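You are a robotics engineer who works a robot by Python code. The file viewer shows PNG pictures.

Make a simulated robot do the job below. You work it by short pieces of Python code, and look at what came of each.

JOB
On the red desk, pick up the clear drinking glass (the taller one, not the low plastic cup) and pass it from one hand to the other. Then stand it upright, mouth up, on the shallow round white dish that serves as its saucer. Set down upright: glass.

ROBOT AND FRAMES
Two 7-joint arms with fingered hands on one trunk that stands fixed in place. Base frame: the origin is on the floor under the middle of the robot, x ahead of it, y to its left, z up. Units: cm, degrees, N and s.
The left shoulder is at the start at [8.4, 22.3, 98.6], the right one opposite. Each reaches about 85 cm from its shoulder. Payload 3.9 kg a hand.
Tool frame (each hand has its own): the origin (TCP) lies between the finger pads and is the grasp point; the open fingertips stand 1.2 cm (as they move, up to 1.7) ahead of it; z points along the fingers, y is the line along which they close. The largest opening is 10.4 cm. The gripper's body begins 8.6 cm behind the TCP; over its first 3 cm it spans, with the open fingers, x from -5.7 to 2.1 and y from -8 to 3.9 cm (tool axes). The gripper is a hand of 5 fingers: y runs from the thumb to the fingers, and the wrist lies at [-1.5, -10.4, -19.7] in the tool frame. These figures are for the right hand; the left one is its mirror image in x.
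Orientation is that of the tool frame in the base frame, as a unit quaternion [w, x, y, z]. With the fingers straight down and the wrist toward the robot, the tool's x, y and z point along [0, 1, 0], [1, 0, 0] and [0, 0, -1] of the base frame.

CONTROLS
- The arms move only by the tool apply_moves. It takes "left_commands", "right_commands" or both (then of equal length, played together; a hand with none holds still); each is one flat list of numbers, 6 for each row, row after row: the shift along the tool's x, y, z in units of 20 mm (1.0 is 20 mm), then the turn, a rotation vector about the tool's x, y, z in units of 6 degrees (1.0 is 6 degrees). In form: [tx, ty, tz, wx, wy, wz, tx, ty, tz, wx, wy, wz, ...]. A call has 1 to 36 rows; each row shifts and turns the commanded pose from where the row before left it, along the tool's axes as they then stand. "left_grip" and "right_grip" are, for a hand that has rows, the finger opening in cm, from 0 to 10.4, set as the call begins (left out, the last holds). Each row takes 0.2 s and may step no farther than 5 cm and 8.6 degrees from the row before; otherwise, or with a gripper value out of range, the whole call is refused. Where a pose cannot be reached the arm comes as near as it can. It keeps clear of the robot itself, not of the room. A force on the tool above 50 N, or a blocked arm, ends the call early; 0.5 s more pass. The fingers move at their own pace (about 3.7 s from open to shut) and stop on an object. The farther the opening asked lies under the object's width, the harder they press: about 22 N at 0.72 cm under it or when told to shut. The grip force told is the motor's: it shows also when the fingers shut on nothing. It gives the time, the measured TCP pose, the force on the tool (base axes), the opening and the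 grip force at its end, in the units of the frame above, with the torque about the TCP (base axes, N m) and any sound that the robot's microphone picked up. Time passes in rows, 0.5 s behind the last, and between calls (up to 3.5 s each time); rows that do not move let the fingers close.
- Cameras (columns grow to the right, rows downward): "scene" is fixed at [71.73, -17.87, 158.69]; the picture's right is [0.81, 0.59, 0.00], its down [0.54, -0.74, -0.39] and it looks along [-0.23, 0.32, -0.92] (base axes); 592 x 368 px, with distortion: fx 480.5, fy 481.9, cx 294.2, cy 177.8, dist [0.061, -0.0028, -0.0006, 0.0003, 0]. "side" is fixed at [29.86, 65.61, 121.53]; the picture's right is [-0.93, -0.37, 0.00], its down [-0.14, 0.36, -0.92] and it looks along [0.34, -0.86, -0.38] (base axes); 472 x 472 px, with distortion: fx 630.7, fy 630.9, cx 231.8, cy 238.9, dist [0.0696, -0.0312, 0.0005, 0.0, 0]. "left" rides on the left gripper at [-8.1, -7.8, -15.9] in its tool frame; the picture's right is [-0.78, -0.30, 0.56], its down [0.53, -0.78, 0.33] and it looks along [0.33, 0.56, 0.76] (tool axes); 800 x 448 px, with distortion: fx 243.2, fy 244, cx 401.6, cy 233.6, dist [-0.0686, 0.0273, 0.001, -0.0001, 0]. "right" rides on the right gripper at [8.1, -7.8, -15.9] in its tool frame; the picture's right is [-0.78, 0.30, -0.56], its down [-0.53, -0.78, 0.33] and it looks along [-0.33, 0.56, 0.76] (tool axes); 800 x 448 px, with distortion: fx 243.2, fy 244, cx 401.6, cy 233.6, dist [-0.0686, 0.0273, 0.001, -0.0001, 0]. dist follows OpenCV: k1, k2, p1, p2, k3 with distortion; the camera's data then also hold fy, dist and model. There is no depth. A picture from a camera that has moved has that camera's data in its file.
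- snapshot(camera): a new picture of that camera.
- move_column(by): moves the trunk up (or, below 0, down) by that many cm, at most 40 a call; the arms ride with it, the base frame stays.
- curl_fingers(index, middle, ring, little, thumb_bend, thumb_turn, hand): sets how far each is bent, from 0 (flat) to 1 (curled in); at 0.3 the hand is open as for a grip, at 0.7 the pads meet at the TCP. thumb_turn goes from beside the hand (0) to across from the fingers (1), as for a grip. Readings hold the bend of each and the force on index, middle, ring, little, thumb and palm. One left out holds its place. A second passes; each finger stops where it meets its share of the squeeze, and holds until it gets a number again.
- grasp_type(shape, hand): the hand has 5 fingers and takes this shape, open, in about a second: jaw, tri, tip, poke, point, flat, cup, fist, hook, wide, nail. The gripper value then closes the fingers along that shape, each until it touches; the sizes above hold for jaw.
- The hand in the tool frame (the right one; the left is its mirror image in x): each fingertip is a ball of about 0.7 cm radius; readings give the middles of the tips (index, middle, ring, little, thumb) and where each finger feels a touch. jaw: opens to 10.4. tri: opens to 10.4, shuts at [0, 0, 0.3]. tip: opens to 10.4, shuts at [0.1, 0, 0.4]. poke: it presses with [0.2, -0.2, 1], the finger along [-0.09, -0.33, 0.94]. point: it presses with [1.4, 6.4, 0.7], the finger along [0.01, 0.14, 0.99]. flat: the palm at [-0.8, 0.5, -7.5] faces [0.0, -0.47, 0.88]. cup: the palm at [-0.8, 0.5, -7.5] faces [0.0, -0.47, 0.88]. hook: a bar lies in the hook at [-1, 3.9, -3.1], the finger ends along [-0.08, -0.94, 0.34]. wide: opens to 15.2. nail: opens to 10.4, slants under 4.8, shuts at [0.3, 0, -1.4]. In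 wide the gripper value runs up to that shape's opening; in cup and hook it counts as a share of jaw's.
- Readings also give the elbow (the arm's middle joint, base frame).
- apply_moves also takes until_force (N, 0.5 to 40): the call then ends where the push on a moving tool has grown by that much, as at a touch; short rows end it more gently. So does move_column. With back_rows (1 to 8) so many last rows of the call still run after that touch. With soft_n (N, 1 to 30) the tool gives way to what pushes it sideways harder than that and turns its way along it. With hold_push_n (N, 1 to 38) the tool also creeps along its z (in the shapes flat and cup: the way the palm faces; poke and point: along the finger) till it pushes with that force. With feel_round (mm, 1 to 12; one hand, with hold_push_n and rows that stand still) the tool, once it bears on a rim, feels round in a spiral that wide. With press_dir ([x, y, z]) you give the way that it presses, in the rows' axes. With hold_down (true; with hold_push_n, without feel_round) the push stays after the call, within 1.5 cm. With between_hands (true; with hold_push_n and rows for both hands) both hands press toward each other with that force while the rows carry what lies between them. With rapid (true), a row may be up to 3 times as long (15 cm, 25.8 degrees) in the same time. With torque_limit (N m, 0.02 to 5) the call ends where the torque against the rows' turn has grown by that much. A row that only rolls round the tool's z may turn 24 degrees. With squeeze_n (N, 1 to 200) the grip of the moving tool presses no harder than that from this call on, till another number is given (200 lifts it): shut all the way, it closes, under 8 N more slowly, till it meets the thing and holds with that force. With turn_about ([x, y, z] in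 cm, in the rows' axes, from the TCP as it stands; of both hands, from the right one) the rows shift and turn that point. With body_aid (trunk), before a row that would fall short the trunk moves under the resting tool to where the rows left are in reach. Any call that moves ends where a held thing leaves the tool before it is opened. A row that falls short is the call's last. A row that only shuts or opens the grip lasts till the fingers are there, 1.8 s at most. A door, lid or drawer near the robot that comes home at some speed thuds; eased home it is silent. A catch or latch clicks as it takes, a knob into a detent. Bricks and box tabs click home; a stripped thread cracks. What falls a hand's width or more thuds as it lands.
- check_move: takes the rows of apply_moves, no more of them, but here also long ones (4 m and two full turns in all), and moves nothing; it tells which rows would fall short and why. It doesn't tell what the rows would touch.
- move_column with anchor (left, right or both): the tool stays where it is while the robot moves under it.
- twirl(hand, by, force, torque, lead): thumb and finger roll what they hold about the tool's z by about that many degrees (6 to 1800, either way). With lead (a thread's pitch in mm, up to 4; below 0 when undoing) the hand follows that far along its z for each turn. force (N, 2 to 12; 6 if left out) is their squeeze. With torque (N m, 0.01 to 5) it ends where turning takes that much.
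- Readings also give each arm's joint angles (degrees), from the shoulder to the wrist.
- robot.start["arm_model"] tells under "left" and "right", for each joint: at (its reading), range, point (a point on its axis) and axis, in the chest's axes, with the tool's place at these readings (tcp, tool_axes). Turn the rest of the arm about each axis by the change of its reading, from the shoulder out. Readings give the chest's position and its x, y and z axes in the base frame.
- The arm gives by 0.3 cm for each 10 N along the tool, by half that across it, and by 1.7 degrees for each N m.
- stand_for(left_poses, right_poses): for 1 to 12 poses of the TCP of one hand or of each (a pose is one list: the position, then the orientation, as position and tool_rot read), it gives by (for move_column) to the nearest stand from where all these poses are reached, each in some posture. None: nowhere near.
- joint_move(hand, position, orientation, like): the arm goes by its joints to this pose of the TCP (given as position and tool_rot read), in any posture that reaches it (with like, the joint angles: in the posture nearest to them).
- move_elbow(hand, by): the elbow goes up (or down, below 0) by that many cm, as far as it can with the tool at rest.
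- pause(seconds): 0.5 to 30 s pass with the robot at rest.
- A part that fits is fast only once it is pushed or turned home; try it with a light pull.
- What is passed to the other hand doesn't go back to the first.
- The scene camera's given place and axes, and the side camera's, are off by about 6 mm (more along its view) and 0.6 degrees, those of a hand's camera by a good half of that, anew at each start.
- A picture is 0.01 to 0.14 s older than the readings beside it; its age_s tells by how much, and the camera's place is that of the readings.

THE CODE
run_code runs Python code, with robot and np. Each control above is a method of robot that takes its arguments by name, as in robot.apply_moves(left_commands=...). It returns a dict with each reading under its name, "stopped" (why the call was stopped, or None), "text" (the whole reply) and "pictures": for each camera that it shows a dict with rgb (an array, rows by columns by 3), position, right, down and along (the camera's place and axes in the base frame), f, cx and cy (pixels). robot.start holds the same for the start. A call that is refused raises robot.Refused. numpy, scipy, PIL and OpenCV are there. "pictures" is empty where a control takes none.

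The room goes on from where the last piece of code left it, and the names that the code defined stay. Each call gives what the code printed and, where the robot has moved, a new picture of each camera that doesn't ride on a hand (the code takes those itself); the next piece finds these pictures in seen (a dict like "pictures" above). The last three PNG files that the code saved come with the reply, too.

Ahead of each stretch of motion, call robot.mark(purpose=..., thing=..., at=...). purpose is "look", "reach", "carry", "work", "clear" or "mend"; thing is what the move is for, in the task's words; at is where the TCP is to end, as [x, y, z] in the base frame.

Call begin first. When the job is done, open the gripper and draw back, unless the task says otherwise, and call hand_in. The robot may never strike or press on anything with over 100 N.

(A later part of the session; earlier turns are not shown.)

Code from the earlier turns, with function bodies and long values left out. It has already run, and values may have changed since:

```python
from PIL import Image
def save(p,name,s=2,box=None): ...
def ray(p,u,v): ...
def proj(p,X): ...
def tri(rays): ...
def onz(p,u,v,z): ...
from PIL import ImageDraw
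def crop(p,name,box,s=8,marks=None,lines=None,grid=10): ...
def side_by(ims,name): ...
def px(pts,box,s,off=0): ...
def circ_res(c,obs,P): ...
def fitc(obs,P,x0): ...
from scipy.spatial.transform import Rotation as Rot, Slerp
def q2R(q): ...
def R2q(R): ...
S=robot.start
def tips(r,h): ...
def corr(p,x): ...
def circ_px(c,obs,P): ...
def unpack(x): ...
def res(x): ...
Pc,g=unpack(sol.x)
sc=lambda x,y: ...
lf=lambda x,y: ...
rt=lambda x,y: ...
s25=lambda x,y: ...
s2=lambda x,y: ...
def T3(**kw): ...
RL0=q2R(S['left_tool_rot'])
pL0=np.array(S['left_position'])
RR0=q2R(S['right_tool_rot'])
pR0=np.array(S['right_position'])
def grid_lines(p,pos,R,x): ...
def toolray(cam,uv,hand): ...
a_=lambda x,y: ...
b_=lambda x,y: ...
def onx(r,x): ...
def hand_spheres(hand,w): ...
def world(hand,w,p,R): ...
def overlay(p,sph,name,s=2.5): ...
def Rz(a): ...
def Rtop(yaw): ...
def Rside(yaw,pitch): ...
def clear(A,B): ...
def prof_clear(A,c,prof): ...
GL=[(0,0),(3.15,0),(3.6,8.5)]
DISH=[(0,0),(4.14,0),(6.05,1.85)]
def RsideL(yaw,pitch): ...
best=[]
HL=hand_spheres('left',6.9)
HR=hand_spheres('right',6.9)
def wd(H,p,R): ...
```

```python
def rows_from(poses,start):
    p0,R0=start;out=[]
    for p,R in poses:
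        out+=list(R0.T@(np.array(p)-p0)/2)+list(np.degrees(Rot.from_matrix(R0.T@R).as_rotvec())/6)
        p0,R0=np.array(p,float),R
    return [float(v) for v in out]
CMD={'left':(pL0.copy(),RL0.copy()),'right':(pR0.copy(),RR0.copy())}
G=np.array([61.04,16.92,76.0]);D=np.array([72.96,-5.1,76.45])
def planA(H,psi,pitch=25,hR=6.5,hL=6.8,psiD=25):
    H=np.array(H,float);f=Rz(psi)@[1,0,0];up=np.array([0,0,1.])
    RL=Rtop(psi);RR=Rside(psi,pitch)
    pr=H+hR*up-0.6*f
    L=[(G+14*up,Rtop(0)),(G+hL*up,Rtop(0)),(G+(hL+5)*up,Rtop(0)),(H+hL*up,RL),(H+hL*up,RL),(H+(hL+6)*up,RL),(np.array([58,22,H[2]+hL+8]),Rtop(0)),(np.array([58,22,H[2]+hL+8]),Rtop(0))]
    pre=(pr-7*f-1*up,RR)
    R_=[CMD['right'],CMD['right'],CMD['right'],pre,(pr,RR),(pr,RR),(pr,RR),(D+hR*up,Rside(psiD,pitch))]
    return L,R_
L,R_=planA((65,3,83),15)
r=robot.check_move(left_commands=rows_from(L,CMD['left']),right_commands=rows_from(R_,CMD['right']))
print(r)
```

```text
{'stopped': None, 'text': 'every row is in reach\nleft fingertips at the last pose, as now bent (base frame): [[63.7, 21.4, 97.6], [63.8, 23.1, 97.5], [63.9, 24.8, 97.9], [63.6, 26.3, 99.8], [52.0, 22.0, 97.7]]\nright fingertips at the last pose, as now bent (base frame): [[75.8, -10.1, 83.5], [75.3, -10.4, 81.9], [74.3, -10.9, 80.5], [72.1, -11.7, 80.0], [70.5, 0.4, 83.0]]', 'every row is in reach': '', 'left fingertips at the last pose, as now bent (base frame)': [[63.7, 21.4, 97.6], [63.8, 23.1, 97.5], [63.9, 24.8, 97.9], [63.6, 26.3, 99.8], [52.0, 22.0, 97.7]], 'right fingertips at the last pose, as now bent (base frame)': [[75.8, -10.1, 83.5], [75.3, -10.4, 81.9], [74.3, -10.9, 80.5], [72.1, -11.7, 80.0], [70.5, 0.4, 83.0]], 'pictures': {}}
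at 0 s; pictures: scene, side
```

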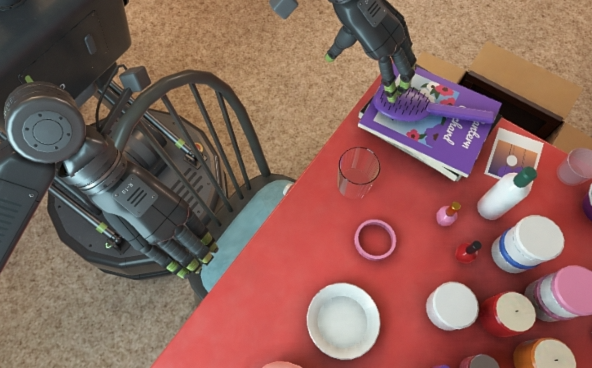

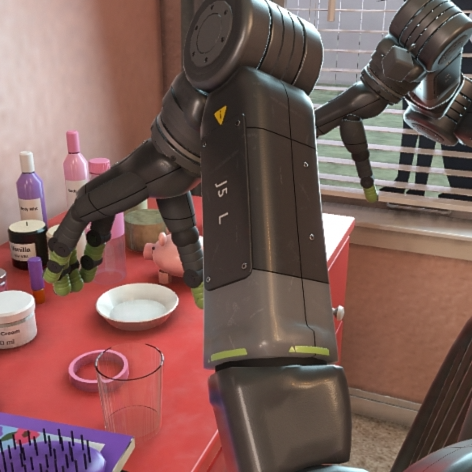

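```python
AM=S['arm_model']
def chest(r): return np.array(r['chest position']),np.array(r['chest axes']).T
CH=chest(S)
def fk(hand,q,CH=CH):
    m=AM[hand];R=np.eye(3);t=np.zeros(3);pts=[];axs=[]
    for i in range(7):
        p=np.array(m['point'][i]);a=np.array(m['axis'][i]);a=a/np.linalg.norm(a)
        pts.append(R@p+t);axs.append(R@a)
        Ri=Rot.from_rotvec(a*np.radians(q[i]-m['at'][i])).as_matrix()
        t=R@(p-Ri@p)+t;R=R@Ri
    c,C=CH
    return c+C@(R@np.array(m['tcp'])+t),C@R@np.array(m['tool_axes']).T,c+np.array(pts)@C.T,np.array(axs)@C.T
def ik(hand,q,p,R,CH=CH,it=30):
    q=np.array(q,float);rg=np.array(AM[hand]['range'])
    for _ in range(it):
        pc,Rc,pts,axs=fk(hand,q,CH)
        e=np.r_[(p-pc)/30,Rot.from_matrix(R@Rc.T).as_rotvec()]
        if np.linalg.norm(e)<3e-4:break
        J=np.vstack([np.cross(axs,pc-pts).T/30,axs.T]);act=np.ones(7)
        for _ in range(3):
            Ja=J*act;dq=np.degrees(Ja.T@np.linalg.solve(Ja@Ja.T+1e-4*np.eye(6),e))
            bad=((q+dq<rg[:,0])&(q<=rg[:,0]+.01))|((q+dq>rg[:,1])&(q>=rg[:,1]-.01))
            if not bad.any():break
            act[bad]=0
        q=np.clip(q+dq/max(1,abs(dq).max()/10),rg[:,0],rg[:,1])
    return q,np.linalg.norm(e)
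def interp(a,b,n):
    sl=Slerp([0,1],Rot.from_matrix([a[1],b[1]]))
    return [(np.array(a[0])*(1-t)+np.array(b[0])*t,sl(t).as_matrix()) for t in np.linspace(0,1,n+1)[1:]]
def arm_sph(hand,q,CH=CH):
    _,_,pts,axs=fk(hand,q,CH);o=[];l=[]
    for t in np.linspace(0,1,10):o.append(np.r_[pts[4]*(1-t)+pts[5]*t,4.0]);l.append('fore')
    for t in np.linspace(0,1,4):o.append(np.r_[pts[3]*(1-t)+pts[4]*t,6-2*t]);l.append('elbow')
    for t in np.linspace(0,1,8):o.append(np.r_[pts[1]*(1-t)+pts[3]*t,5]);l.append('upper')
    return np.array(o),np.array(l)
def cat(*A):return np.vstack([a[0] for a in A]),np.concatenate([a[1] for a in A])
cp=np.array([(37,18.8,44),(30.6,20,68.4),(28.2,17,80.5),(26.3,12.8,86),(26,6.6,90),(26,0.3,90),(26.3,-5.9,86),(28.2,-10.1,80.5),(30.6,-13.1,68.4),(37,-11.9,44)])
CHAIR=np.vstack([np.linspace(cp[i],cp[i+1],8) for i in range(len(cp)-1)]);CHAIR=(np.c_[CHAIR,np.full(len(CHAIR),1.4)],np.array(['chair']*len(CHAIR)))
def sim(L,R_,qL,qR,CH=CH,start=None,verbose=True,wl=7,wr=9):
    st=start or CMD;a,b=st['left'],st['right'];out=[]
    for l,r in zip(L,R_):
        cm=(99,);cc=(99,)
        for pl,pr in zip(interp(a,l,8),interp(b,r,8)):
            qL,eL=ik('left',qL,*pl,CH);qR,eR=ik('right',qR,*pr,CH)
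            aL,aR=arm_sph('left',qL,CH),arm_sph('right',qR,CH);hL,hR=world('left',wl,*pl),world('right',wr,*pr)
            m=np.isin(hL[1],['wrist','j6','cam'])
            cm=min(cm,clear(cat(aL,(hL[0][m],hL[1][m])),cat(aR,hR)));cc=min(cc,clear(cat(aR,hR,aL),CHAIR))
        a,b=l,r;out.append((cm,cc,qL,qR,eL,eR))
        if verbose:print(qL.round(),fk('left',qL,CH)[2][3].round(),qR.round(),fk('right',qR,CH)[2][3].round(),round(eL,3),round(eR,3),cm,cc)
    return out
qL0,qR0=np.array(S['left_joint angles']),np.array(S['right_joint angles'])
print(fk('left',qL0)[0],fk('left',qL0)[2][3],fk('right',qR0)[0],fk('right',qR0)[2][3])
for H,psi in [((65,3,83),15),((65,3,83),0),((65,3,83),30),((68,8,83),15),((62,-4,83),0)]:
    print(H,psi);sim(*planA(H,psi),qL0,qR0)
# does check_move see arm against arm?
L,R_=planA((65,3,83),15)
for dz in (2,5,9):
    L2=L[:5];R2=R_[:4]+[(R_[4][0]+[0,0,dz],R_[4][1])]
    print(dz,robot.check_move(left_commands=rows_from(L2,CMD['left']),right_commands=rows_from(R2,CMD['right']))['text'][:400])
```

```text
6.  111. -105.] [ 36. -40. 103.] 0.0 0.0 (13.57, 'cam', 'cam') (13.26, 'upper', 'chair')
[ 79.  33. -46. 103.  42. -97.  46.] [34. 39. 87.] [ 112.   35.  -61.  120. -106.  111. -105.] [ 36. -40. 103.] 0.0 0.0 (14.55, 'j6', 'cam') (13.1, 'upper', 'chair')
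[  85.   31.  -44.  101.   45. -102.   44.] [36. 38. 90.] [ 112.   35.  -61.  120. -106.  111. -105.] [ 36. -40. 103.] 0.0 0.0 (14.63, 'j6', 'cam') (13.13, 'upper', 'chair')
[  96.    6.  -54.   77.   32. -108.   61.] [41. 24. 94.] [ 117.    3. -107.  107. -140.  114.   17.] [ 41. -22. 105.] 0.0 0.0 (1.1, 'fore', 'cam') (2.7, 'j6', 'chair')
[  96.    6.  -54.   77.   32. -108.   61.] [41. 24. 94.] [ 117.    1. -107.   92. -142.  104.    9.] [ 41. -21. 105.] 0.0 0.0 (-5.53, 'fore', 'cam') (3.4, 'j6', 'chair')
[ 103.    4.  -51.   72.   35. -111.   58.] [41. 23. 98.] [ 117.    1. -107.   92. -142.  104.    9.] [ 41. -21. 105.] 0.0 0.0 (-5.08, 'fore', 'cam') (8.44, 'upper', 'chair')
[  94.   34.  -36.  100.   53. -114.   39.] [36. 40. 95.] [ 117.    1. -107.   92. -142.  104.    9.] [ 41. -21. 105.] 0.0 0.0 (0.17, 'fore', 'cam') (8.8, 'j6', 'chair')
[  94.   34.  -36.  100.   53. -114.   39.] [36. 40. 95.] [ 113.   15. -116.   88. -155.   77.    6.] [ 40. -29. 102.] 0.0 0.0 (8.76, 'cam', 'cam') (8.89, 'j6', 'chair')
(65, 3, 83) 0
[  88.   31.  -44.   99.   46. -104.   44.] [36. 38. 91.] [ 112.   35.  -61.  120. -106.  111. -105.] [ 36. -40. 103.] 0.0 0.0 (13.57, 'cam', 'cam') (13.26, 'upper', 'chair')
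[ 79.  33. -46. 103.  42. -97.  46.] [34. 39. 87.] [ 112.   35.  -61.  120. -106.  111. -105.] [ 36. -40. 103.] 0.0 0.0 (14.55, 'j6', 'cam') (13.1, 'upper', 'chair')
[  85.   31.  -44.  101.   45. -102.   44.] [36. 38. 90.] [ 112.   35.  -61.  120. -106.  111. -105.] [ 36. -40. 103.] 0.0 0.0 (14.63, 'j6', 'cam') (13.13, 'upper', 'chair')
[  94.   10.  -52.   81.   38. -101.   49.] [41. 26. 94.] [ 125.  -11. -114.   91. -118.  115.   28.] [ 39. -14. 108.] 0.0 0.0 (-1.63, 'fore', 'cam') (5.62, 'j6', 'chair')
[  94.   10.  -52.   81.   38. -101.   49.] [41. 26. 94.] [ 124.  -12. -117.   77. -122.  106.   18.] [ 39. -14. 108.] 0.0 0.0 (-5.71, 'fore', 'cam') (7.98, 'j6', 'chair')
[ 101.    7.  -50.   75.   41. -105.   46.] [41. 25. 98.] [ 124.  -12. -117.   77. -122.  106.   18.] [ 39. -14. 108.] 0.0 0.0 (-4.92, 'elbow', 'j6') (9.07, 'upper', 'chair')
[  94.   35.  -36.  100.   54. -113.   39.] [36. 40. 95.] [ 124.  -12. -117.   77. -122.  106.   18.] [ 39. -14. 108.] 0.0 0.0 (-3.08, 'elbow', 'j6') (10.65, 'upper', 'chair')
[  94.   35.  -36.  100.   54. -113.   39.] [36. 40. 95.] [ 122.    9. -130.   88. -147.   72.   16.] [ 40. -26. 107.] 0.0 0.0 (7.88, 'cam', 'cam') (11.26, 'j6', 'chair')
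(65, 3, 83) 30
[  88.   31.  -44.   99.   46. -104.   44.] [36. 38. 91.] [ 112.   35.  -61.  120. -106.  111. -105.] [ 36. -40. 103.] 0.0 0.0 (13.57, 'cam', 'cam') (13.26, 'upper', 'chair')
[ 79.  33. -46. 103.  42. -97.  46.] [34. 39. 87.] [ 112.   35.  -61.  120. -106.  111. -105.] [ 36. -40. 103.] 0.0 0.0 (14.55, 'j6', 'cam') (13.1, 'upper', 'chair')
[  85.   31.  -44.  101.   45. -102.   44.] [36. 38. 90.] [ 112.   35.  -61.  120. -106.  111. -105.] [ 36. -40. 103.] 0.0 0.0 (14.63, 'j6', 'cam') (13.13, 'upper', 'chair')
[  97.    2.  -55.   72.   28. -114.   72.] [41. 22. 95.] [ 101.   19.  -92.  118. -164.  107.   -8.] [ 40. -31.  96.] 0.0 0.0 (2.57, 'j6', 'cam') (2.35, 'j6', 'chair')
[  97.    2.  -55.   72.   28. -114.   72.] [41. 22. 95.] [ 103.   13.  -91.  102. -163.   98.  -12.] [ 41. -28.  97.] 0.0 0.0 (-3.79, 'fore', 'cam') (2.93, 'j6', 'chair')
[ 107.    1.  -57.   66.   36. -115.   72.] [ 41.  21. 101.] [ 103.   13.  -91.  102. -163.   98.  -12.] [ 41. -28.  97.] 0.0 0.0 (-3.58, 'fore', 'cam') (7.55, 'j6', 'chair')
[  99.   39.  -44.  100.   60. -108.   43.] [35. 42. 97.] [ 103.   13.  -91.  102. -163.   98.  -12.] [ 41. -28.  97.] 0.0 0.0 (2.1, 'fore', 'cam') (7.55, 'j6', 'chair')
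[  99.   39.  -44.  100.   60. -108.   43.] [35. 42. 97.] [ 102.   18. -102.   88. -164.   81.   -5.] [ 40. -31.  97.] 0.0 0.0 (10.63, 'cam', 'cam') (8.02, 'j6', 'chair')
(68, 8, 83) 15
[  88.   31.  -44.   99.   46. -104.   44.] [36. 38. 91.] [ 112.   35.  -61.  120. -106.  111. -105.] [ 36. -40. 103.] 0.0 0.0 (13.57, 'cam', 'cam') (13.26, 'upper', 'chair')
[ 79.  33. -46. 103.  42. -97.  46.] [34. 39. 87.] [ 112.   35.  -61.  120. -106.  111. -105.] [ 36. -40. 103.] 0.0 0.0 (14.55, 'j6', 'cam') (13.1, 'upper', 'chair')
[  85.   31.  -44.  101.   45. -102.   44.] [36. 38. 90.] [ 112.   35.  -61.  120. -106.  111. -105.] [ 36. -40. 103.] 0.0 0.0 (14.63, 'j6', 'cam') (13.13, 'upper', 'chair')
[  96.   11.  -52.   74.   33. -103.   55.] [41. 27. 95.] [ 108.   -3.  -98.   93. -151.  115.    4.] [ 41. -19. 100.] 0.0 0.0 (-0.37, 'fore', 'cam') (5.62, 'j6', 'chair')
[  96.   11.  -52.   74.   33. -103.   55.] [41. 27. 95.] [ 109.   -7.  -99.   76. -152.  103.   -2.] [ 41. -16. 100.] 0.0 0.0 (-5.71, 'fore', 'cam') (7.13, 'j6', 'chair')
[ 103.    9.  -50.   69.   35. -106.   52.] [41. 26. 99.] [ 109.   -7.  -99.   76. -152.  103.   -2.] [ 41. -16. 100.] 0.0 0.0 (-4.89, 'fore', 'cam') (9.66, 'upper', 'chair')
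[  94.   35.  -36.  100.   53. -114.   39.] [36. 40. 95.] [ 109.   -7.  -99.   76. -152.  103.   -2.] [ 41. -16. 100.] 0.0 0.0 (-0.67, 'elbow', 'j6') (11.16, 'upper', 'chair')
[  94.   35.  -36.  100.   53. -114.   39.] [36. 40. 95.] [ 105.   17. -106.   88. -161.   80.   -2.] [ 40. -30.  98.] 0.0 0.0 (8.01, 'cam', 'cam') (11.67, 'j6', 'chair')
(62, -4, 83) 0
[  88.   31.  -44.   99.   46. -104.   44.] [36. 38. 91.] [ 112.   35.  -61.  120. -106.  111. -105.] [ 36. -40. 103.] 0.0 0.0 (13.57, 'cam', 'cam') (13.26, 'upper', 'chair')
[ 79.  33. -46. 103.  42. -97.  46.] [34. 39. 87.] [ 112.   35.  -61.  120. -106.  111. -105.] [ 36. -40. 103.] 0.0 0.0 (14.55, 'j6', 'cam') (13.1, 'upper', 'chair')
[  85.   31.  -44.  101.   45. -102.   44.] [36. 38. 90.] [ 112.   35.  -61.  120. -106.  111. -105.] [ 36. -40. 103.] 0.0 0.0 (14.63, 'j6', 'cam') (13.13, 'upper', 'chair')
[  95.    1.  -55.   80.   36. -104.   56.] [41. 21. 94.] [ 130.   -2. -117.  109. -115.  115.   38.] [ 38. -19. 111.] 0.0 0.0 (-0.21, 'fore', 'cam') (2.72, 'j6', 'chair')
[  95.    1.  -55.   80.   36. -104.   56.] [41. 21. 94.] [ 130.   -2. -120.   97. -119.  106.   27.] [ 39. -20. 111.] 0.0 0.0 (-5.73, 'fore', 'cam') (3.35, 'j6', 'chair')
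[ 102.   -1.  -52.   74.   39. -107.   53.] [41. 20. 98.] [ 130.   -2. -120.   97. -119.  106.   27.] [ 39. -20. 111.] 0.0 0.0 (-5.02, 'fore', 'cam') (7.29, 'upper', 'chair')
[  94.   34.  -36.  100.   53. -114.   39.] [36. 40. 95.] [ 130.   -2. -120.   97. -119.  106.   27.] [ 39. -20. 111.] 0.0 0.0 (0.12, 'elbow', 'j6') (8.48, 'j6', 'chair')
[  94.   34.  -36.  100.   53. -114.   39.] [36. 40. 95.] [ 123.    8. -132.   88. -145.   71.   18.] [ 40. -25. 107.] 0.0 0.0 (10.35, 'cam', 'cam') (8.48, 'j6', 'chair')
2 every row is in reach
left fingertips at the last pose, as now bent (base frame): [[70.6, 3.9, 89.6], [70.3, 5.6, 89.5], [70.0, 7.3, 89.9], [69.3, 8.6, 91.8], [59.2, 1.5, 89.7]]
right fingertips at the last pose, as now bent (base frame): [[66.3, -2.6, 92.0], [65.8, -2.8, 90.4], [64.7, -3.1, 89.1], [62.4, -3.5, 88.5], [63.0, 8.6, 91.5]]
5 right hand would fall short: row 5 (row 5: the arm would meet the other arm; short by 0.4 cm and 0.0 degrees; another posture of the arm reaches the last pose; with body_aid the robot looks for a place from which the rows are in reach)
left fingertips at the last pose, as now bent (base frame): [[70.6, 3.9, 89.6], [70.3, 5.6, 89.5], [70.0, 7.3, 89.9], [69.3, 8.6, 91.8], [59.2, 1.5, 89.7]]
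right fi
9 right hand would fall short: row 5 (row 5: the arm would meet the other arm; short by 3.2 cm and 0.0 degrees; another posture of the arm reaches the last pose; with body_aid the robot looks for a place from which the rows are in reach)
left fingertips at the last pose, as now bent (base frame): [[70.6, 3.9, 89.6], [70.3, 5.6, 89.5], [70.0, 7.3, 89.9], [69.3, 8.6, 91.8], [59.2, 1.5, 89.7]]
right fi
at 0 s; pictures: scene, side
```

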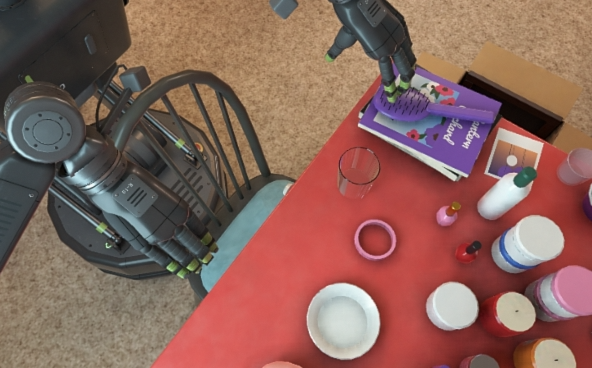

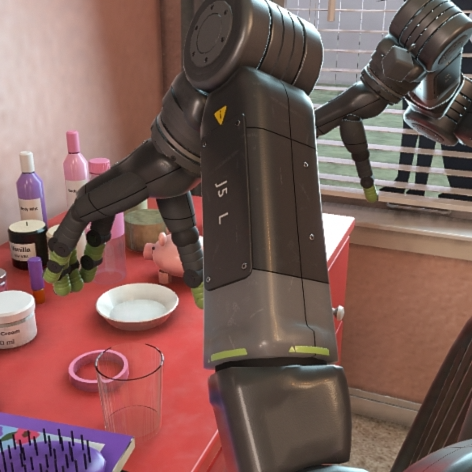

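```python
up=np.array([0,0,1.])
def asm(psi,tilt,tdir):
    ax=np.cross(up,Rz(tdir)@[1,0,0]);return Rot.from_rotvec(ax*np.radians(tilt)).as_matrix()@Rz(psi)
def hand_poses(Hl,A,pitch=25,hR=6.4,hL=6.8,back=0.6):
    Hl=np.array(Hl,float)
    return (Hl,A@Rtop(0)),(Hl+A@[-back,0,hR-hL],A@Rside(0,pitch))
def goto(hand,q,a,b,n=5,CH=CH):
    for p in interp(a,b,n):q,e=ik(hand,q,*p,CH)
    return q,e
lift=(G+12*up,Rtop(0));qLl,_=goto('left',qL0,CMD['left'],lift)
import time;t0=time.time();resu=[]
for Hl in [(62,5,90),(62,12,90),(67,5,90),(67,12,90)]:
 for psi in (15,30,45,60):
  for tilt,tdir in [(0,0),(20,45),(20,90),(30,45),(30,70),(30,90),(30,120),(40,70),(40,90)]:
    l,r=hand_poses(Hl,asm(psi,tilt,tdir))
    qL,eL=goto('left',qLl,lift,l,3);qR,eR=goto('right',qR0,CMD['right'],r,5)
    aL,aR=arm_sph('left',qL),arm_sph('right',qR);hL_,hR_=wd(HL,*l),wd(HR,*r);m=np.isin(hL_[1],['j6','cam'])
    c=clear(cat(aL,(hL_[0][m],hL_[1][m])),cat(aR,hR_));cc=clear(cat(aR,hR_,aL),CHAIR)
    if max(eL,eR)<1e-3:resu.append((c,cc[0],Hl,psi,tilt,tdir,qL.round(),qR.round(),fk('right',qR)[2][5].round()))
resu.sort(key=lambda r:-min(r[0][0],r[1]))
for r in resu[:45]:print(*r)
print(time.time()-t0)
```

```text
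(1.53, 'fore', 'cam') 6.38 (62, 5, 90) 60 30 120 [  93.   15.  -54.   93.   42. -115.  121.] [ 124.   19. -115.  113. -164.   72.  -24.] [42. -3. 96.]
(1.12, 'fore', 'cam') 11.11 (62, 5, 90) 60 20 90 [ 105.   12.  -66.   76.   60. -115.  116.] [  90.   20.  -70.  109. -160.   83.  -60.] [ 43.  -3. 100.]
(1.08, 'fore', 'cam') 5.51 (62, 12, 90) 60 30 120 [  89.   24.  -48.   98.   43. -115.  115.] [ 115.   10. -105.  103. -164.   77.  -33.] [42.  4. 96.]
(1.05, 'fore', 'cam') 10.58 (62, 5, 90) 60 30 90 [  97.   14.  -53.   80.   56. -115.  115.] [  95.   18.  -73.  107. -157.   88.  -66.] [ 43.  -2. 101.]
(1.02, 'fore', 'cam') 9.88 (62, 5, 90) 60 0 0 [ 118.    4.  -89.   67.   68. -115.  114.] [  88.   27.  -74.  112. -164.   69.  -39.] [43. -6. 97.]
(0.89, 'fore', 'cam') 9.07 (62, 5, 90) 60 40 90 [  89.   13.  -40.   83.   51. -115.  112.] [  99.   15.  -77.  104. -155.   92.  -72.] [ 43.   1. 102.]
(0.88, 'fore', 'cam') 8.02 (62, 12, 90) 60 0 0 [ 117.   16.  -88.   77.   66. -115.  112.] [  97.   16.  -84.  104. -164.   71.  -29.] [43.  1. 97.]
(0.8, 'fore', 'cam') 10.49 (62, 12, 90) 60 20 90 [ 103.   22.  -64.   82.   61. -115.  111.] [  93.    9.  -74.  100. -161.   84.  -57.] [ 43.   4. 100.]
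(0.64, 'fore', 'cam') 11.53 (62, 12, 90) 60 30 90 [  95.   23.  -50.   85.   58. -115.  110.] [  97.    6.  -77.   97. -158.   89.  -63.] [ 43.   5. 101.]
(0.55, 'fore', 'cam') 11.27 (62, 5, 90) 60 30 70 [ 104.   12.  -59.   67.   66. -115.  109.] [  97.   16.  -71.  102. -146.   91.  -66.] [ 45.  -1. 104.]
(0.4, 'fore', 'cam') 11.3 (62, 12, 90) 60 40 90 [  87.   22.  -37.   86.   55. -115.  107.] [ 102.    3.  -80.   94. -155.   93.  -69.] [ 43.   8. 102.]
(0.35, 'fore', 'cam') 10.58 (62, 5, 90) 60 40 70 [  99.   12.  -50.   66.   66. -115.  107.] [ 102.   12.  -73.   96. -141.   96.  -72.] [ 46.   1. 106.]
(0.12, 'fore', 'cam') 6.76 (67, 5, 90) 60 30 120 [  88.    5.  -41.   80.   24. -114.  105.] [ 123.   17. -117.  102. -164.   63.  -26.] [47. -3. 96.]
(0.1, 'fore', 'cam') 12.92 (62, 12, 90) 60 30 70 [ 103.   21.  -59.   72.   68. -115.  105.] [ 100.    5.  -74.   92. -147.   91.  -63.] [ 45.   6. 104.]
(-0.02, 'fore', 'cam') 12.07 (62, 5, 90) 60 20 45 [ 114.    5.  -79.   55.   75. -115.  104.] [  92.   19.  -66.  104. -144.   86.  -58.] [ 46.  -4. 103.]
(-0.13, 'fore', 'cam') 12.45 (62, 12, 90) 60 40 70 [  98.   22.  -50.   70.   70. -115.  103.] [ 104.    1.  -76.   85. -142.   95.  -70.] [ 46.   8. 106.]
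(-0.27, 'fore', 'cam') 13.58 (62, 12, 90) 60 20 45 [ 114.   16.  -79.   64.   75. -115.  101.] [  95.    8.  -69.   95. -147.   86.  -55.] [ 46.   3. 103.]
(-0.35, 'fore', 'cam') 6.01 (62, 5, 90) 45 0 0 [ 111.    8.  -78.   76.   55. -115.  101.] [ 101.   20.  -89.  111. -164.   87.  -18.] [41. -1. 97.]
(-0.36, 'fore', 'cam') 9.03 (67, 5, 90) 60 20 90 [ 101.    3.  -52.   60.   41. -115.  100.] [  90.   18.  -68.   98. -159.   75.  -66.] [ 48.  -3. 100.]
(-0.36, 'fore', 'cam') 7.53 (67, 5, 90) 60 40 90 [  90.    6.  -32.   68.   40. -112.  100.] [  99.   13.  -75.   93. -155.   85.  -77.] [ 48.   1. 102.]
(-0.36, 'fore', 'cam') 8.8 (67, 12, 90) 60 30 120 [  86.   14.  -37.   86.   27. -114.  100.] [ 114.    9. -105.   93. -164.   68.  -36.] [47.  4. 96.]
(-0.47, 'fore', 'cam') 7.08 (62, 5, 90) 45 20 90 [  96.   13.  -54.   84.   47. -115.   99.] [ 100.   15.  -85.  108. -164.   96.  -40.] [41.  1. 98.]
(-0.5, 'fore', 'cam') 7.86 (67, 5, 90) 60 30 90 [  95.    4.  -39.   64.   37. -115.   99.] [  94.   16.  -72.   96. -157.   80.  -71.] [ 48.  -2. 101.]
(-0.51, 'fore', 'cam') 1.94 (62, 5, 90) 45 30 120 [  82.   12.  -42.  100.   26. -114.   99.] [ 122.    9. -118.  110. -164.   92.  -14.] [40.  1. 93.]
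(-0.55, 'fore', 'cam') 11.86 (67, 12, 90) 60 0 0 [ 110.    9.  -77.   61.   50. -115.   99.] [  92.   14.  -78.   93. -164.   64.  -38.] [48.  1. 97.]
(-0.57, 'fore', 'cam') 9.93 (67, 5, 90) 60 0 0 [ 111.   -3.  -75.   48.   46. -115.   99.] [  81.   22.  -63.  101. -164.   64.  -52.] [48. -6. 97.]
(-0.63, 'fore', 'cam') 11.86 (62, 5, 90) 60 30 45 [ 114.    4.  -76.   47.   79. -115.   98.] [  98.   15.  -67.   97. -135.   92.  -64.] [ 48.  -2. 106.]
(-0.69, 'fore', 'cam') 11.0 (67, 12, 90) 60 20 90 [  99.   14.  -52.   67.   44. -115.   97.] [  93.    7.  -72.   89. -161.   76.  -62.] [ 48.   4. 100.]
(-0.71, 'fore', 'cam') 5.88 (62, 12, 90) 45 0 0 [ 110.   19.  -76.   84.   55. -115.   97.] [ 101.    7.  -90.  101. -164.   89.  -17.] [41.  6. 97.]
(-0.73, 'fore', 'cam') 7.38 (62, 5, 90) 45 30 90 [  88.   12.  -41.   87.   42. -115.   97.] [ 101.   12.  -85.  106. -164.  100.  -49.] [41.  3. 99.]
(-0.74, 'fore', 'cam') 7.46 (62, 5, 90) 45 40 90 [  82.   12.  -32.   90.   43. -112.   97.] [ 102.   10.  -86.  103. -164.  103.  -58.] [41.  5. 99.]
(-0.85, 'fore', 'cam') 10.07 (67, 12, 90) 60 30 90 [  94.   14.  -40.   69.   42. -115.   96.] [  97.    5.  -75.   86. -158.   81.  -68.] [ 48.   5. 101.]
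(-0.88, 'fore', 'cam') 13.37 (62, 12, 90) 60 30 45 [ 113.   15.  -78.   55.   81. -115.   96.] [ 100.    4.  -69.   87. -137.   91.  -61.] [ 48.   5. 106.]
(-0.89, 'fore', 'cam') 9.43 (67, 12, 90) 60 40 90 [  89.   14.  -30.   71.   43. -113.   96.] [ 101.    2.  -78.   83. -156.   84.  -74.] [ 48.   8. 102.]
(-0.91, 'fore', 'cam') 6.67 (67, 5, 90) 45 30 120 [  85.   10.  -42.   87.   25. -106.   95.] [ 123.    8. -120.  100. -164.   82.  -14.] [45.  1. 93.]
(-0.96, 'fore', 'cam') 9.88 (62, 5, 90) 45 30 70 [  95.   12.  -47.   75.   54. -115.   95.] [ 100.   10.  -78.  101. -155.  103.  -54.] [ 43.   4. 102.]
(-1.0, 'fore', 'cam') 2.08 (62, 12, 90) 45 30 120 [  80.   21.  -37.  104.   30. -113.   95.] [ 116.   -1. -111.   99. -164.   94.  -20.] [40.  8. 93.]
(-1.03, 'fore', 'cam') 7.22 (62, 12, 90) 45 20 90 [  94.   22.  -50.   89.   48. -115.   94.] [ 101.    3.  -86.   97. -164.   97.  -39.] [41.  8. 98.]
(-1.16, 'fore', 'cam') 8.91 (62, 5, 90) 45 40 70 [  90.   11.  -37.   75.   54. -115.   93.] [ 104.    7.  -80.   96. -151.  106.  -60.] [ 44.   6. 103.]
(-1.19, 'fore', 'cam') 9.1 (67, 5, 90) 60 30 70 [ 103.    1.  -45.   47.   45. -114.   93.] [  97.   14.  -70.   90. -146.   84.  -72.] [ 50.  -1. 104.]
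(-1.25, 'fore', 'cam') 11.36 (62, 5, 90) 45 20 45 [ 107.    9.  -66.   65.   63. -115.   92.] [  96.   13.  -72.  103. -152.   99.  -45.] [ 44.   1. 103.]
(-1.29, 'fore', 'cam') 7.88 (62, 12, 90) 45 30 90 [  86.   21.  -37.   91.   45. -115.   92.] [ 102.    0.  -86.   94. -164.  100.  -48.] [41. 10. 99.]
(-1.29, 'fore', 'cam') 8.54 (62, 12, 90) 45 40 90 [  80.   21.  -28.   93.   48. -112.   92.] [ 103.   -3.  -87.   91. -164.  103.  -57.] [41. 12. 99.]
(-1.34, 'fore', 'cam') 7.87 (67, 5, 90) 45 40 90 [  87.   10.  -33.   76.   41. -105.   91.] [ 103.    9.  -87.   93. -164.   94.  -60.] [46.  5. 99.]
(-1.34, 'fore', 'cam') 8.91 (67, 5, 90) 60 40 70 [ 101.    2.  -37.   45.   47. -114.   91.] [ 102.   10.  -73.   84. -142.   89.  -78.] [ 51.   1. 106.]
1.6068246364593506
at 0 s; pictures: none, as the robot has not moved
```

```python
best=[]
for pl in (20,30,40,50,60):
 for bl in (0.4,1.0):
  RL=RsideL(0,pl);A=wd(HL,np.array([-bl,0,0]),RL);hl=0.8-(A[0][:,2]-A[0][:,3]).min()
  A=wd(HL,np.array([-bl,0,hl]),RL);pc_=prof_clear(A,(0,0,0),GL)
  for pr in (45,60,75,90):
   for br in (0.3,0.9):
    b=(-9,)
    for off in range(130,300,10):
     RR=Rside(off,pr);B=wd(HR,np.array([0,0,7.6])-br*(Rz(off)@[1,0,0]),RR)
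     c=clear(A,B)
     if c[0]>b[0]: b=(c[0],c[1:],'L',pl,bl,round(hl,1),'R',pr,br,off,pc_)
    best.append(b)
best.sort(key=lambda b:-b[0])
for b in best[:16]:print(*b)
for dz in (0,12,24):
  CH2=(CH[0]+[0,0,dz],CH[1]);resu=[]
  qL1,_=goto('left',qL0,(pL0+dz*up,RL0),lift,5,CH2)
  for Hl in [(58,5,92),(62,5,92),(62,5,100),(58,5,100)]:
   for psi in (30,45,60):
    for tilt,tdir in [(0,0),(15,135),(15,180),(30,135),(30,180),(45,135),(45,160)]:
      l,r=hand_poses(Hl,asm(psi,tilt,tdir))
      qL,eL=goto('left',qL1,lift,l,3,CH2);qR,eR=goto('right',qR0,(pR0+dz*up,RR0),r,5,CH2)
      aL,aR=arm_sph('left',qL,CH2),arm_sph('right',qR,CH2);hL_,hR_=wd(HL,*l),wd(HR,*r);m=np.isin(hL_[1],['j6','cam'])
      c=clear(aL,cat(aR,hR_));cc=clear(cat(aR,hR_,aL),CHAIR)
      if max(eL,eR)<1e-3:resu.append((c,cc[0],Hl,psi,tilt,tdir,qL.round(),qR.round(),fk('right',qR,CH2)[2][5].round()))
  resu.sort(key=lambda r:-min(r[0][0],r[1]))
  print('dz',dz)
  for r in resu[:4]+[r for r in resu if r[4]==0][:4]:print(*r)
```

```text
0.98 ('thb', 'thb') L 40 1.0 4.0 R 75 0.9 170 {'idx': -0.0, 'mid': 0.24, 'rng': 0.95, 'lit': 2.28, 'thb': -0.16, 'palm': 2.36, 'wrist': 6.28, 'j6': 17.38, 'cam': 13.32}
0.92 ('thb', 'thb') L 40 1.0 4.0 R 60 0.9 170 {'idx': -0.0, 'mid': 0.24, 'rng': 0.95, 'lit': 2.28, 'thb': -0.16, 'palm': 2.36, 'wrist': 6.28, 'j6': 17.38, 'cam': 13.32}
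0.89 ('thb', 'thb') L 40 1.0 4.0 R 45 0.9 170 {'idx': -0.0, 'mid': 0.24, 'rng': 0.95, 'lit': 2.28, 'thb': -0.16, 'palm': 2.36, 'wrist': 6.28, 'j6': 17.38, 'cam': 13.32}
0.76 ('thb', 'thb') L 50 1.0 3.7 R 60 0.9 170 {'idx': -0.02, 'mid': 0.32, 'rng': 1.16, 'lit': 2.55, 'thb': -0.23, 'palm': 1.74, 'wrist': 5.63, 'j6': 16.83, 'cam': 13.01}
0.75 ('thb', 'thb') L 30 1.0 4.5 R 75 0.9 170 {'idx': -0.03, 'mid': 0.16, 'rng': 0.72, 'lit': 1.92, 'thb': -0.14, 'palm': 3.08, 'wrist': 6.98, 'j6': 18.04, 'cam': 13.87}
0.72 ('thb', 'thb') L 50 1.0 3.7 R 45 0.9 170 {'idx': -0.02, 'mid': 0.32, 'rng': 1.16, 'lit': 2.55, 'thb': -0.23, 'palm': 1.74, 'wrist': 5.63, 'j6': 16.83, 'cam': 13.01}
0.7 ('thb', 'thb') L 30 1.0 4.5 R 45 0.9 170 {'idx': -0.03, 'mid': 0.16, 'rng': 0.72, 'lit': 1.92, 'thb': -0.14, 'palm': 3.08, 'wrist': 6.98, 'j6': 18.04, 'cam': 13.87}
0.7 ('thb', 'thb') L 30 1.0 4.5 R 60 0.9 170 {'idx': -0.03, 'mid': 0.16, 'rng': 0.72, 'lit': 1.92, 'thb': -0.14, 'palm': 3.08, 'wrist': 6.98, 'j6': 18.04, 'cam': 13.87}
0.57 ('thb', 'thb') L 40 0.4 4.0 R 75 0.9 170 {'idx': -0.12, 'mid': 0.14, 'rng': 0.68, 'lit': 1.83, 'thb': -0.4, 'palm': 1.83, 'wrist': 5.75, 'j6': 16.93, 'cam': 13.1}
0.55 ('cam', 'cam') L 30 1.0 4.5 R 90 0.9 170 {'idx': -0.03, 'mid': 0.16, 'rng': 0.72, 'lit': 1.92, 'thb': -0.14, 'palm': 3.08, 'wrist': 6.98, 'j6': 18.04, 'cam': 13.87}
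0.55 ('thb', 'thb') L 40 1.0 4.0 R 75 0.3 170 {'idx': -0.0, 'mid': 0.24, 'rng': 0.95, 'lit': 2.28, 'thb': -0.16, 'palm': 2.36, 'wrist': 6.28, 'j6': 17.38, 'cam': 13.32}
0.49 ('thb', 'thb') L 40 0.4 4.0 R 60 0.9 170 {'idx': -0.12, 'mid': 0.14, 'rng': 0.68, 'lit': 1.83, 'thb': -0.4, 'palm': 1.83, 'wrist': 5.75, 'j6': 16.93, 'cam': 13.1}
0.49 ('thb', 'thb') L 60 1.0 3.3 R 60 0.9 170 {'idx': -0.19, 'mid': 0.41, 'rng': 1.36, 'lit': 2.72, 'thb': -0.33, 'palm': 1.24, 'wrist': 4.99, 'j6': 16.28, 'cam': 12.62}
0.47 ('thb', 'thb') L 40 1.0 4.0 R 60 0.3 170 {'idx': -0.0, 'mid': 0.24, 'rng': 0.95, 'lit': 2.28, 'thb': -0.16, 'palm': 2.36, 'wrist': 6.28, 'j6': 17.38, 'cam': 13.32}
0.46 ('thb', 'thb') L 40 0.4 4.0 R 45 0.9 170 {'idx': -0.12, 'mid': 0.14, 'rng': 0.68, 'lit': 1.83, 'thb': -0.4, 'palm': 1.83, 'wrist': 5.75, 'j6': 16.93, 'cam': 13.1}
0.45 ('thb', 'thb') L 40 1.0 4.0 R 45 0.3 170 {'idx': -0.0, 'mid': 0.24, 'rng': 0.95, 'lit': 2.28, 'thb': -0.16, 'palm': 2.36, 'wrist': 6.28, 'j6': 17.38, 'cam': 13.32}
dz 0
(2.46, 'fore', 'cam') 6.39 (58, 5, 100) 60 45 135 [ 104.   21.  -58.  109.   47. -115.  139.] [ 151.   10. -131.  122. -164.   75.   -9.] [ 37.  -4. 101.]
(2.42, 'fore', 'cam') 3.01 (58, 5, 92) 60 30 135 [ 105.   20.  -69.  104.   52. -115.  137.] [ 149.   -0. -142.  122. -164.   73.   17.] [38. -4. 95.]
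(2.33, 'fore', 'cam') 9.06 (58, 5, 100) 60 30 135 [ 118.   19.  -70.   97.   63. -115.  135.] [ 120.   26.  -96.  121. -164.   80.  -37.] [ 38.  -4. 103.]
(2.23, 'fore', 'cam') 5.74 (58, 5, 92) 60 15 135 [ 117.   15.  -82.   91.   67. -115.  132.] [ 127.   22. -116.  121. -164.   72.   -7.] [38. -5. 97.]
(1.58, 'fore', 'cam') 8.63 (58, 5, 92) 60 0 0 [ 125.    7.  -95.   77.   79. -115.  122.] [  84.   26.  -68.  120. -164.   78.  -42.] [39. -6. 99.]
(1.02, 'fore', 'cam') 14.81 (58, 5, 100) 60 0 0 [ 136.    4.  -98.   68.   87. -115.  114.] [  92.   22.  -60.  118. -154.   85.  -48.] [ 39.  -6. 107.]
(0.92, 'fore', 'cam') 11.1 (62, 5, 92) 60 0 0 [ 121.    4.  -90.   65.   70. -115.  113.] [  81.   23.  -62.  112. -164.   73.  -50.] [43. -6. 99.]
(0.6, 'fore', 'cam') 4.98 (58, 5, 92) 45 0 0 [ 119.   11.  -85.   85.   68. -115.  109.] [  99.   19.  -84.  119. -164.   96.  -20.] [37. -1. 99.]
dz 12
(1.77, 'fore', 'cam') 14.81 (58, 5, 100) 60 0 0 [ 119.    8.  -93.   80.   74. -115.  125.] [ 117.   26. -111.  120. -164.   67.   -3.] [ 39.  -6. 107.]
(1.58, 'fore', 'cam') 5.29 (58, 5, 100) 45 15 180 [ 112.   14.  -87.   99.   52. -115.  122.] [ 130.    2. -133.  118. -164.   92.   31.] [ 36.  -1. 101.]
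(1.21, 'fore', 'cam') 8.17 (58, 5, 100) 45 15 135 [ 102.   18.  -72.  101.   49. -115.  117.] [ 120.   11. -118.  118. -164.   94.    3.] [ 36.  -0. 104.]
(1.09, 'fore', 'cam') 16.66 (62, 5, 100) 60 0 0 [ 115.    5.  -88.   68.   65. -115.  115.] [ 106.   28.  -99.  112. -164.   63.  -17.] [ 43.  -6. 107.]
(1.77, 'fore', 'cam') 14.81 (58, 5, 100) 60 0 0 [ 119.    8.  -93.   80.   74. -115.  125.] [ 117.   26. -111.  120. -164.   67.   -3.] [ 39.  -6. 107.]
(1.09, 'fore', 'cam') 16.66 (62, 5, 100) 60 0 0 [ 115.    5.  -88.   68.   65. -115.  115.] [ 106.   28.  -99.  112. -164.   63.  -17.] [ 43.  -6. 107.]
(0.84, 'fore', 'cam') 4.98 (58, 5, 92) 45 0 0 [ 100.   12.  -81.   90.   50. -115.  112.] [ 115.   10. -123.  114. -164.   85.   17.] [37. -1. 99.]
(0.79, 'fore', 'cam') 12.27 (58, 5, 100) 45 0 0 [ 113.   12.  -84.   87.   63. -115.  111.] [ 105.   19.  -98.  118. -164.   92.   -8.] [ 37.  -1. 107.]
dz 24
(0.73, 'fore', 'cam') 2.05 (62, 5, 92) 60 30 180 [  55.    0.  -54.   86.  -27. -105.  109.] [  24.   -3.  -26.   80. -141.  -11. -154.] [43. -6. 88.]
(0.67, 'fore', 'cam') 12.27 (58, 5, 100) 45 0 0 [  92.   12.  -78.   90.   42. -115.  110.] [ 116.    4. -133.  111. -164.   83.   28.] [ 37.  -1. 107.]
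(0.59, 'fore', 'cam') 0.26 (58, 5, 92) 60 30 180 [  51.    2.  -56.   94.  -29. -110.  109.] [  17.   -3.  -26.   88. -139.  -11. -159.] [39. -6. 88.]
(0.18, 'fore', 'cam') 8.17 (58, 5, 100) 45 15 135 [  75.   14.  -61.  102.   19. -115.  105.] [ 117.   -6. -141.  108. -164.   92.   28.] [ 36.  -0. 104.]
(0.67, 'fore', 'cam') 12.27 (58, 5, 100) 45 0 0 [  92.   12.  -78.   90.   42. -115.  110.] [ 116.    4. -133.  111. -164.   83.   28.] [ 37.  -1. 107.]
(-0.82, 'fore', 'cam') 13.85 (62, 5, 100) 45 0 0 [  85.    7.  -66.   79.   27. -115.   96.] [ 116.    4. -134.  104. -164.   76.   27.] [ 41.  -1. 107.]
(-1.96, 'fore', 'cam') 11.94 (58, 5, 100) 30 0 0 [  79.   12.  -62.   96.   24. -115.   85.] [ 100.    4. -115.  105. -164.  102.   15.] [ 36.   4. 107.]
(-3.0, 'fore', 'cam') 4.44 (58, 5, 92) 30 0 0 [  64.    9.  -56.   93.    7. -109.   78.] [  97.   -2. -128.   95. -164.   97.   26.] [36.  4. 99.]
at 0 s; pictures: none, as the robot has not moved
```

```python
def box_pts(c0,c1,z0,z1):
    return np.array([[*(np.array(c0)*(1-t)+np.array(c1)*t),z,0] for t in np.linspace(0,1,45) for z in np.linspace(z0,z1,6)])
BK=np.vstack([box_pts((56,25),(77,27.5),78,82.5),box_pts((56,25),(54,41),78,82.5)]+[box_pts((56-.12*k,25+k),(77-.12*k,27.5+k),82.5,82.5) for k in range(1,16)]+[np.array([[60.8,32.9,82.5,4.0]])])
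BK=(BK,np.array(['book']*len(BK)))
aa=np.linspace(0,2*np.pi,60)
BANGLE=(np.c_[69.9+3.6*np.cos(aa),9.9+3.6*np.sin(aa),np.full(60,77.0),np.full(60,.45)],np.array(['bangle']*60))
def Rs(hand,yaw,pitch):return (Rside if hand=='right' else RsideL)(yaw,pitch)
def grasp(hand,B,yaw,pitch,h,back):return (np.array(B,float)+h*up-back*(Rz(yaw)@[1,0,0]),Rs(hand,yaw,pitch))
for hand,q0,ys in (('left',qL0,(-10,-20,-30,-40)),('right',qR0,(45,55,65,75,85))):
    for yaw in ys:
        gp=grasp(hand,G,yaw,40,4.0,0.9);q,e=goto(hand,q0,CMD[hand],gp,8);W=world(hand,9.4,*gp)
        print(hand,yaw,q.round(),round(e,3),fk(hand,q)[2][[3,5]].round().tolist(),clear(W,BK),clear(W,BANGLE),clear(cat(W,arm_sph(hand,q)),CHAIR),round((W[0][:,2]-W[0][:,3]).min()-76,2))
for p1,h1 in ((35,4.2),(40,3.95),(45,3.8)):
  for p2 in (40,50):
    for h2 in (7.2,7.5):
      print(p1,h1,p2,h2,[clear(world('right',6.5,*grasp('right',(0,0,0),90-d/2,p1,h1,0.9)),world('left',6.9,*grasp('left',(0,0,0),-90+d/2,p2,h2,0.9))) for d in (0,-10,-20,-30)])
```

```text
left -10 [  58.   22.  -49.  115.  -13. -114.  131.] 0.0 [[31.0, 33.0, 77.0], [43.0, 10.0, 92.0]] (1.28, 'mid', 'book') (6.18, 'thb', 'bangle') (5.32, 'fore', 'chair') 1.0
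left -20 [  54.   26.  -44.  120.   -8. -105.  124.] 0.0 [[29.0, 36.0, 76.0], [42.0, 13.0, 92.0]] (0.7, 'rng', 'book') (7.06, 'thb', 'bangle') (5.52, 'j6', 'chair') 1.0
left -30 [ 50.  30. -38. 122.  -1. -95. 117.] 0.0 [[26.0, 38.0, 76.0], [41.0, 16.0, 92.0]] (-0.14, 'rng', 'book') (7.92, 'thb', 'bangle') (6.1, 'j6', 'chair') 1.0
left -40 [ 46.  33. -31. 123.   7. -85. 108.] 0.0 [[25.0, 39.0, 75.0], [41.0, 20.0, 92.0]] (-0.81, 'rng', 'book') (8.24, 'idx', 'bangle') (7.69, 'j6', 'chair') 1.0
right 45 [  90.   -4.  -87.   87. -164.   91.  -30.] 0.0 [[40.0, -18.0, 90.0], [42.0, 12.0, 92.0]] (3.88, 'thb', 'book') (2.04, 'mid', 'bangle') (5.58, 'j6', 'chair') 1.0
right 55 [  89.    2.  -85.   91. -164.   82.  -37.] 0.0 [[40.0, -21.0, 90.0], [43.0, 9.0, 92.0]] (4.62, 'thb', 'book') (1.42, 'rng', 'bangle') (5.8, 'j6', 'chair') 1.0
right 65 [  84.    6.  -79.   93. -164.   73.  -50.] 0.0 [[39.0, -24.0, 87.0], [44.0, 6.0, 92.0]] (5.49, 'thb', 'book') (0.86, 'rng', 'bangle') (7.5, 'j6', 'chair') 1.0
right 75 [  79.    8.  -72.   93. -160.   63.  -65.] 0.0 [[38.0, -25.0, 85.0], [47.0, 3.0, 92.0]] (6.43, 'thb', 'book') (0.62, 'lit', 'bangle') (9.91, 'j6', 'chair') 1.0
right 85 [  78.   10.  -68.   90. -150.   54.  -80.] 0.0 [[38.0, -26.0, 85.0], [49.0, 1.0, 92.0]] (7.38, 'thb', 'book') (-0.01, 'lit', 'bangle') (10.7, 'upper', 'chair') 1.0
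35 4.2 40 7.2 [(0.21, 'idx', 'mid'), (-0.26, 'idx', 'mid'), (-0.76, 'idx', 'mid'), (-1.23, 'idx', 'mid')]
35 4.2 40 7.5 [(0.43, 'idx', 'mid'), (-0.05, 'idx', 'mid'), (-0.51, 'idx', 'mid'), (-0.99, 'idx', 'mid')]
35 4.2 50 7.2 [(0.4, 'idx', 'mid'), (-0.08, 'idx', 'mid'), (-0.58, 'idx', 'mid'), (-1.06, 'idx', 'mid')]
35 4.2 50 7.5 [(0.61, 'idx', 'mid'), (0.14, 'idx', 'mid'), (-0.35, 'idx', 'mid'), (-0.82, 'idx', 'mid')]
40 3.95 40 7.2 [(0.39, 'idx', 'mid'), (-0.14, 'idx', 'mid'), (-0.65, 'idx', 'mid'), (-1.17, 'idx', 'mid')]
40 3.95 40 7.5 [(0.59, 'idx', 'mid'), (0.07, 'idx', 'mid'), (-0.45, 'idx', 'mid'), (-0.97, 'idx', 'mid')]
40 3.95 50 7.2 [(0.52, 'idx', 'idx'), (0.01, 'idx', 'idx'), (-0.48, 'idx', 'idx'), (-0.94, 'idx', 'mid')]
40 3.95 50 7.5 [(0.72, 'idx', 'idx'), (0.22, 'idx', 'idx'), (-0.28, 'idx', 'idx'), (-0.78, 'idx', 'mid')]
45 3.8 40 7.2 [(0.46, 'idx', 'mid'), (-0.1, 'idx', 'mid'), (-0.65, 'idx', 'mid'), (-1.22, 'idx', 'mid')]
45 3.8 40 7.5 [(0.64, 'idx', 'mid'), (0.1, 'idx', 'mid'), (-0.45, 'idx', 'mid'), (-1.0, 'idx', 'mid')]
45 3.8 50 7.2 [(0.47, 'idx', 'idx'), (-0.08, 'idx', 'idx'), (-0.62, 'idx', 'idx'), (-1.04, 'idx', 'idx')]
45 3.8 50 7.5 [(0.66, 'idx', 'idx'), (0.11, 'idx', 'idx'), (-0.42, 'idx', 'idx'), (-0.82, 'idx', 'idx')]
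at 0 s; pictures: none, as the robot has not moved
```

```python
out=[]
for p1 in (35,40,45,50):
  W=world('right',6.5,*grasp('right',(0,0,0),0,p1,0,0));h1=0.85-(W[0][:,2]-W[0][:,3]).min()
  for p2 in (40,45,50,60):
    W=world('left',6.9,*grasp('left',(0,0,0),0,p2,0,0));ti=W[0][W[1]=='idx'][-1];h2=7.3-ti[2]
    for ex in (0.3,0.6):
      b1=0.75*np.cos(np.radians(p1))+ex;b2=0.75*np.cos(np.radians(p2))+ex
      bb=max((clear(world('right',6.5,*grasp('right',(0,0,0),90-d/2,p1,h1,b1)),world('left',6.9,*grasp('left',(0,0,0),-90+d/2,p2,h2,b2))),d) for d in range(0,30,3))
      print(p1,round(h1,2),round(b1,2),'|',p2,round(h2,2),round(b2,2),bb)
```

```text
35 4.32 0.91 | 40 7.34 0.87 ((0.58, 'thb', 'thb'), 9)
35 4.32 1.21 | 40 7.34 1.17 ((0.98, 'thb', 'thb'), 9)
35 4.32 0.91 | 45 7.43 0.83 ((0.63, 'idx', 'mid'), 6)
35 4.32 1.21 | 45 7.43 1.13 ((1.04, 'idx', 'mid'), 6)
35 4.32 0.91 | 50 7.52 0.78 ((0.75, 'idx', 'mid'), 6)
35 4.32 1.21 | 50 7.52 1.08 ((1.17, 'idx', 'mid'), 6)
35 4.32 0.91 | 60 7.68 0.68 ((0.77, 'idx', 'idx'), 6)
35 4.32 1.21 | 60 7.68 0.98 ((1.14, 'idx', 'idx'), 6)
40 4.05 0.87 | 40 7.34 0.87 ((0.69, 'idx', 'mid'), 6)
40 4.05 1.17 | 40 7.34 1.17 ((1.13, 'idx', 'mid'), 6)
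40 4.05 0.87 | 45 7.43 0.83 ((0.81, 'idx', 'mid'), 6)
40 4.05 1.17 | 45 7.43 1.13 ((1.24, 'thb', 'thb'), 6)
40 4.05 0.87 | 50 7.52 0.78 ((0.84, 'thb', 'thb'), 6)
40 4.05 1.17 | 50 7.52 1.08 ((1.26, 'thb', 'thb'), 6)
40 4.05 0.87 | 60 7.68 0.68 ((0.83, 'idx', 'idx'), 6)
40 4.05 1.17 | 60 7.68 0.98 ((1.24, 'idx', 'idx'), 6)
45 3.92 0.83 | 40 7.34 0.87 ((0.7, 'thb', 'thb'), 6)
45 3.92 1.13 | 40 7.34 1.17 ((1.15, 'thb', 'thb'), 6)
45 3.92 0.83 | 45 7.43 0.83 ((0.72, 'thb', 'thb'), 6)
45 3.92 1.13 | 45 7.43 1.13 ((1.18, 'thb', 'thb'), 6)
45 3.92 0.83 | 50 7.52 0.78 ((0.74, 'thb', 'thb'), 6)
45 3.92 1.13 | 50 7.52 1.08 ((1.2, 'thb', 'thb'), 6)
45 3.92 0.83 | 60 7.68 0.68 ((0.74, 'idx', 'idx'), 6)
45 3.92 1.13 | 60 7.68 0.98 ((1.19, 'idx', 'idx'), 6)
50 3.78 0.78 | 40 7.34 0.87 ((0.58, 'thb', 'thb'), 6)
50 3.78 1.08 | 40 7.34 1.17 ((1.06, 'thb', 'thb'), 6)
50 3.78 0.78 | 45 7.43 0.83 ((0.6, 'thb', 'thb'), 6)
50 3.78 1.08 | 45 7.43 1.13 ((1.08, 'thb', 'thb'), 6)
50 3.78 0.78 | 50 7.52 0.78 ((0.63, 'thb', 'thb'), 6)
50 3.78 1.08 | 50 7.52 1.08 ((1.1, 'thb', 'thb'), 6)
50 3.78 0.78 | 60 7.68 0.68 ((0.61, 'idx', 'idx'), 6)
50 3.78 1.08 | 60 7.68 0.98 ((1.1, 'idx', 'idx'), 6)
at 0 s; pictures: none, as the robot has not moved
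```

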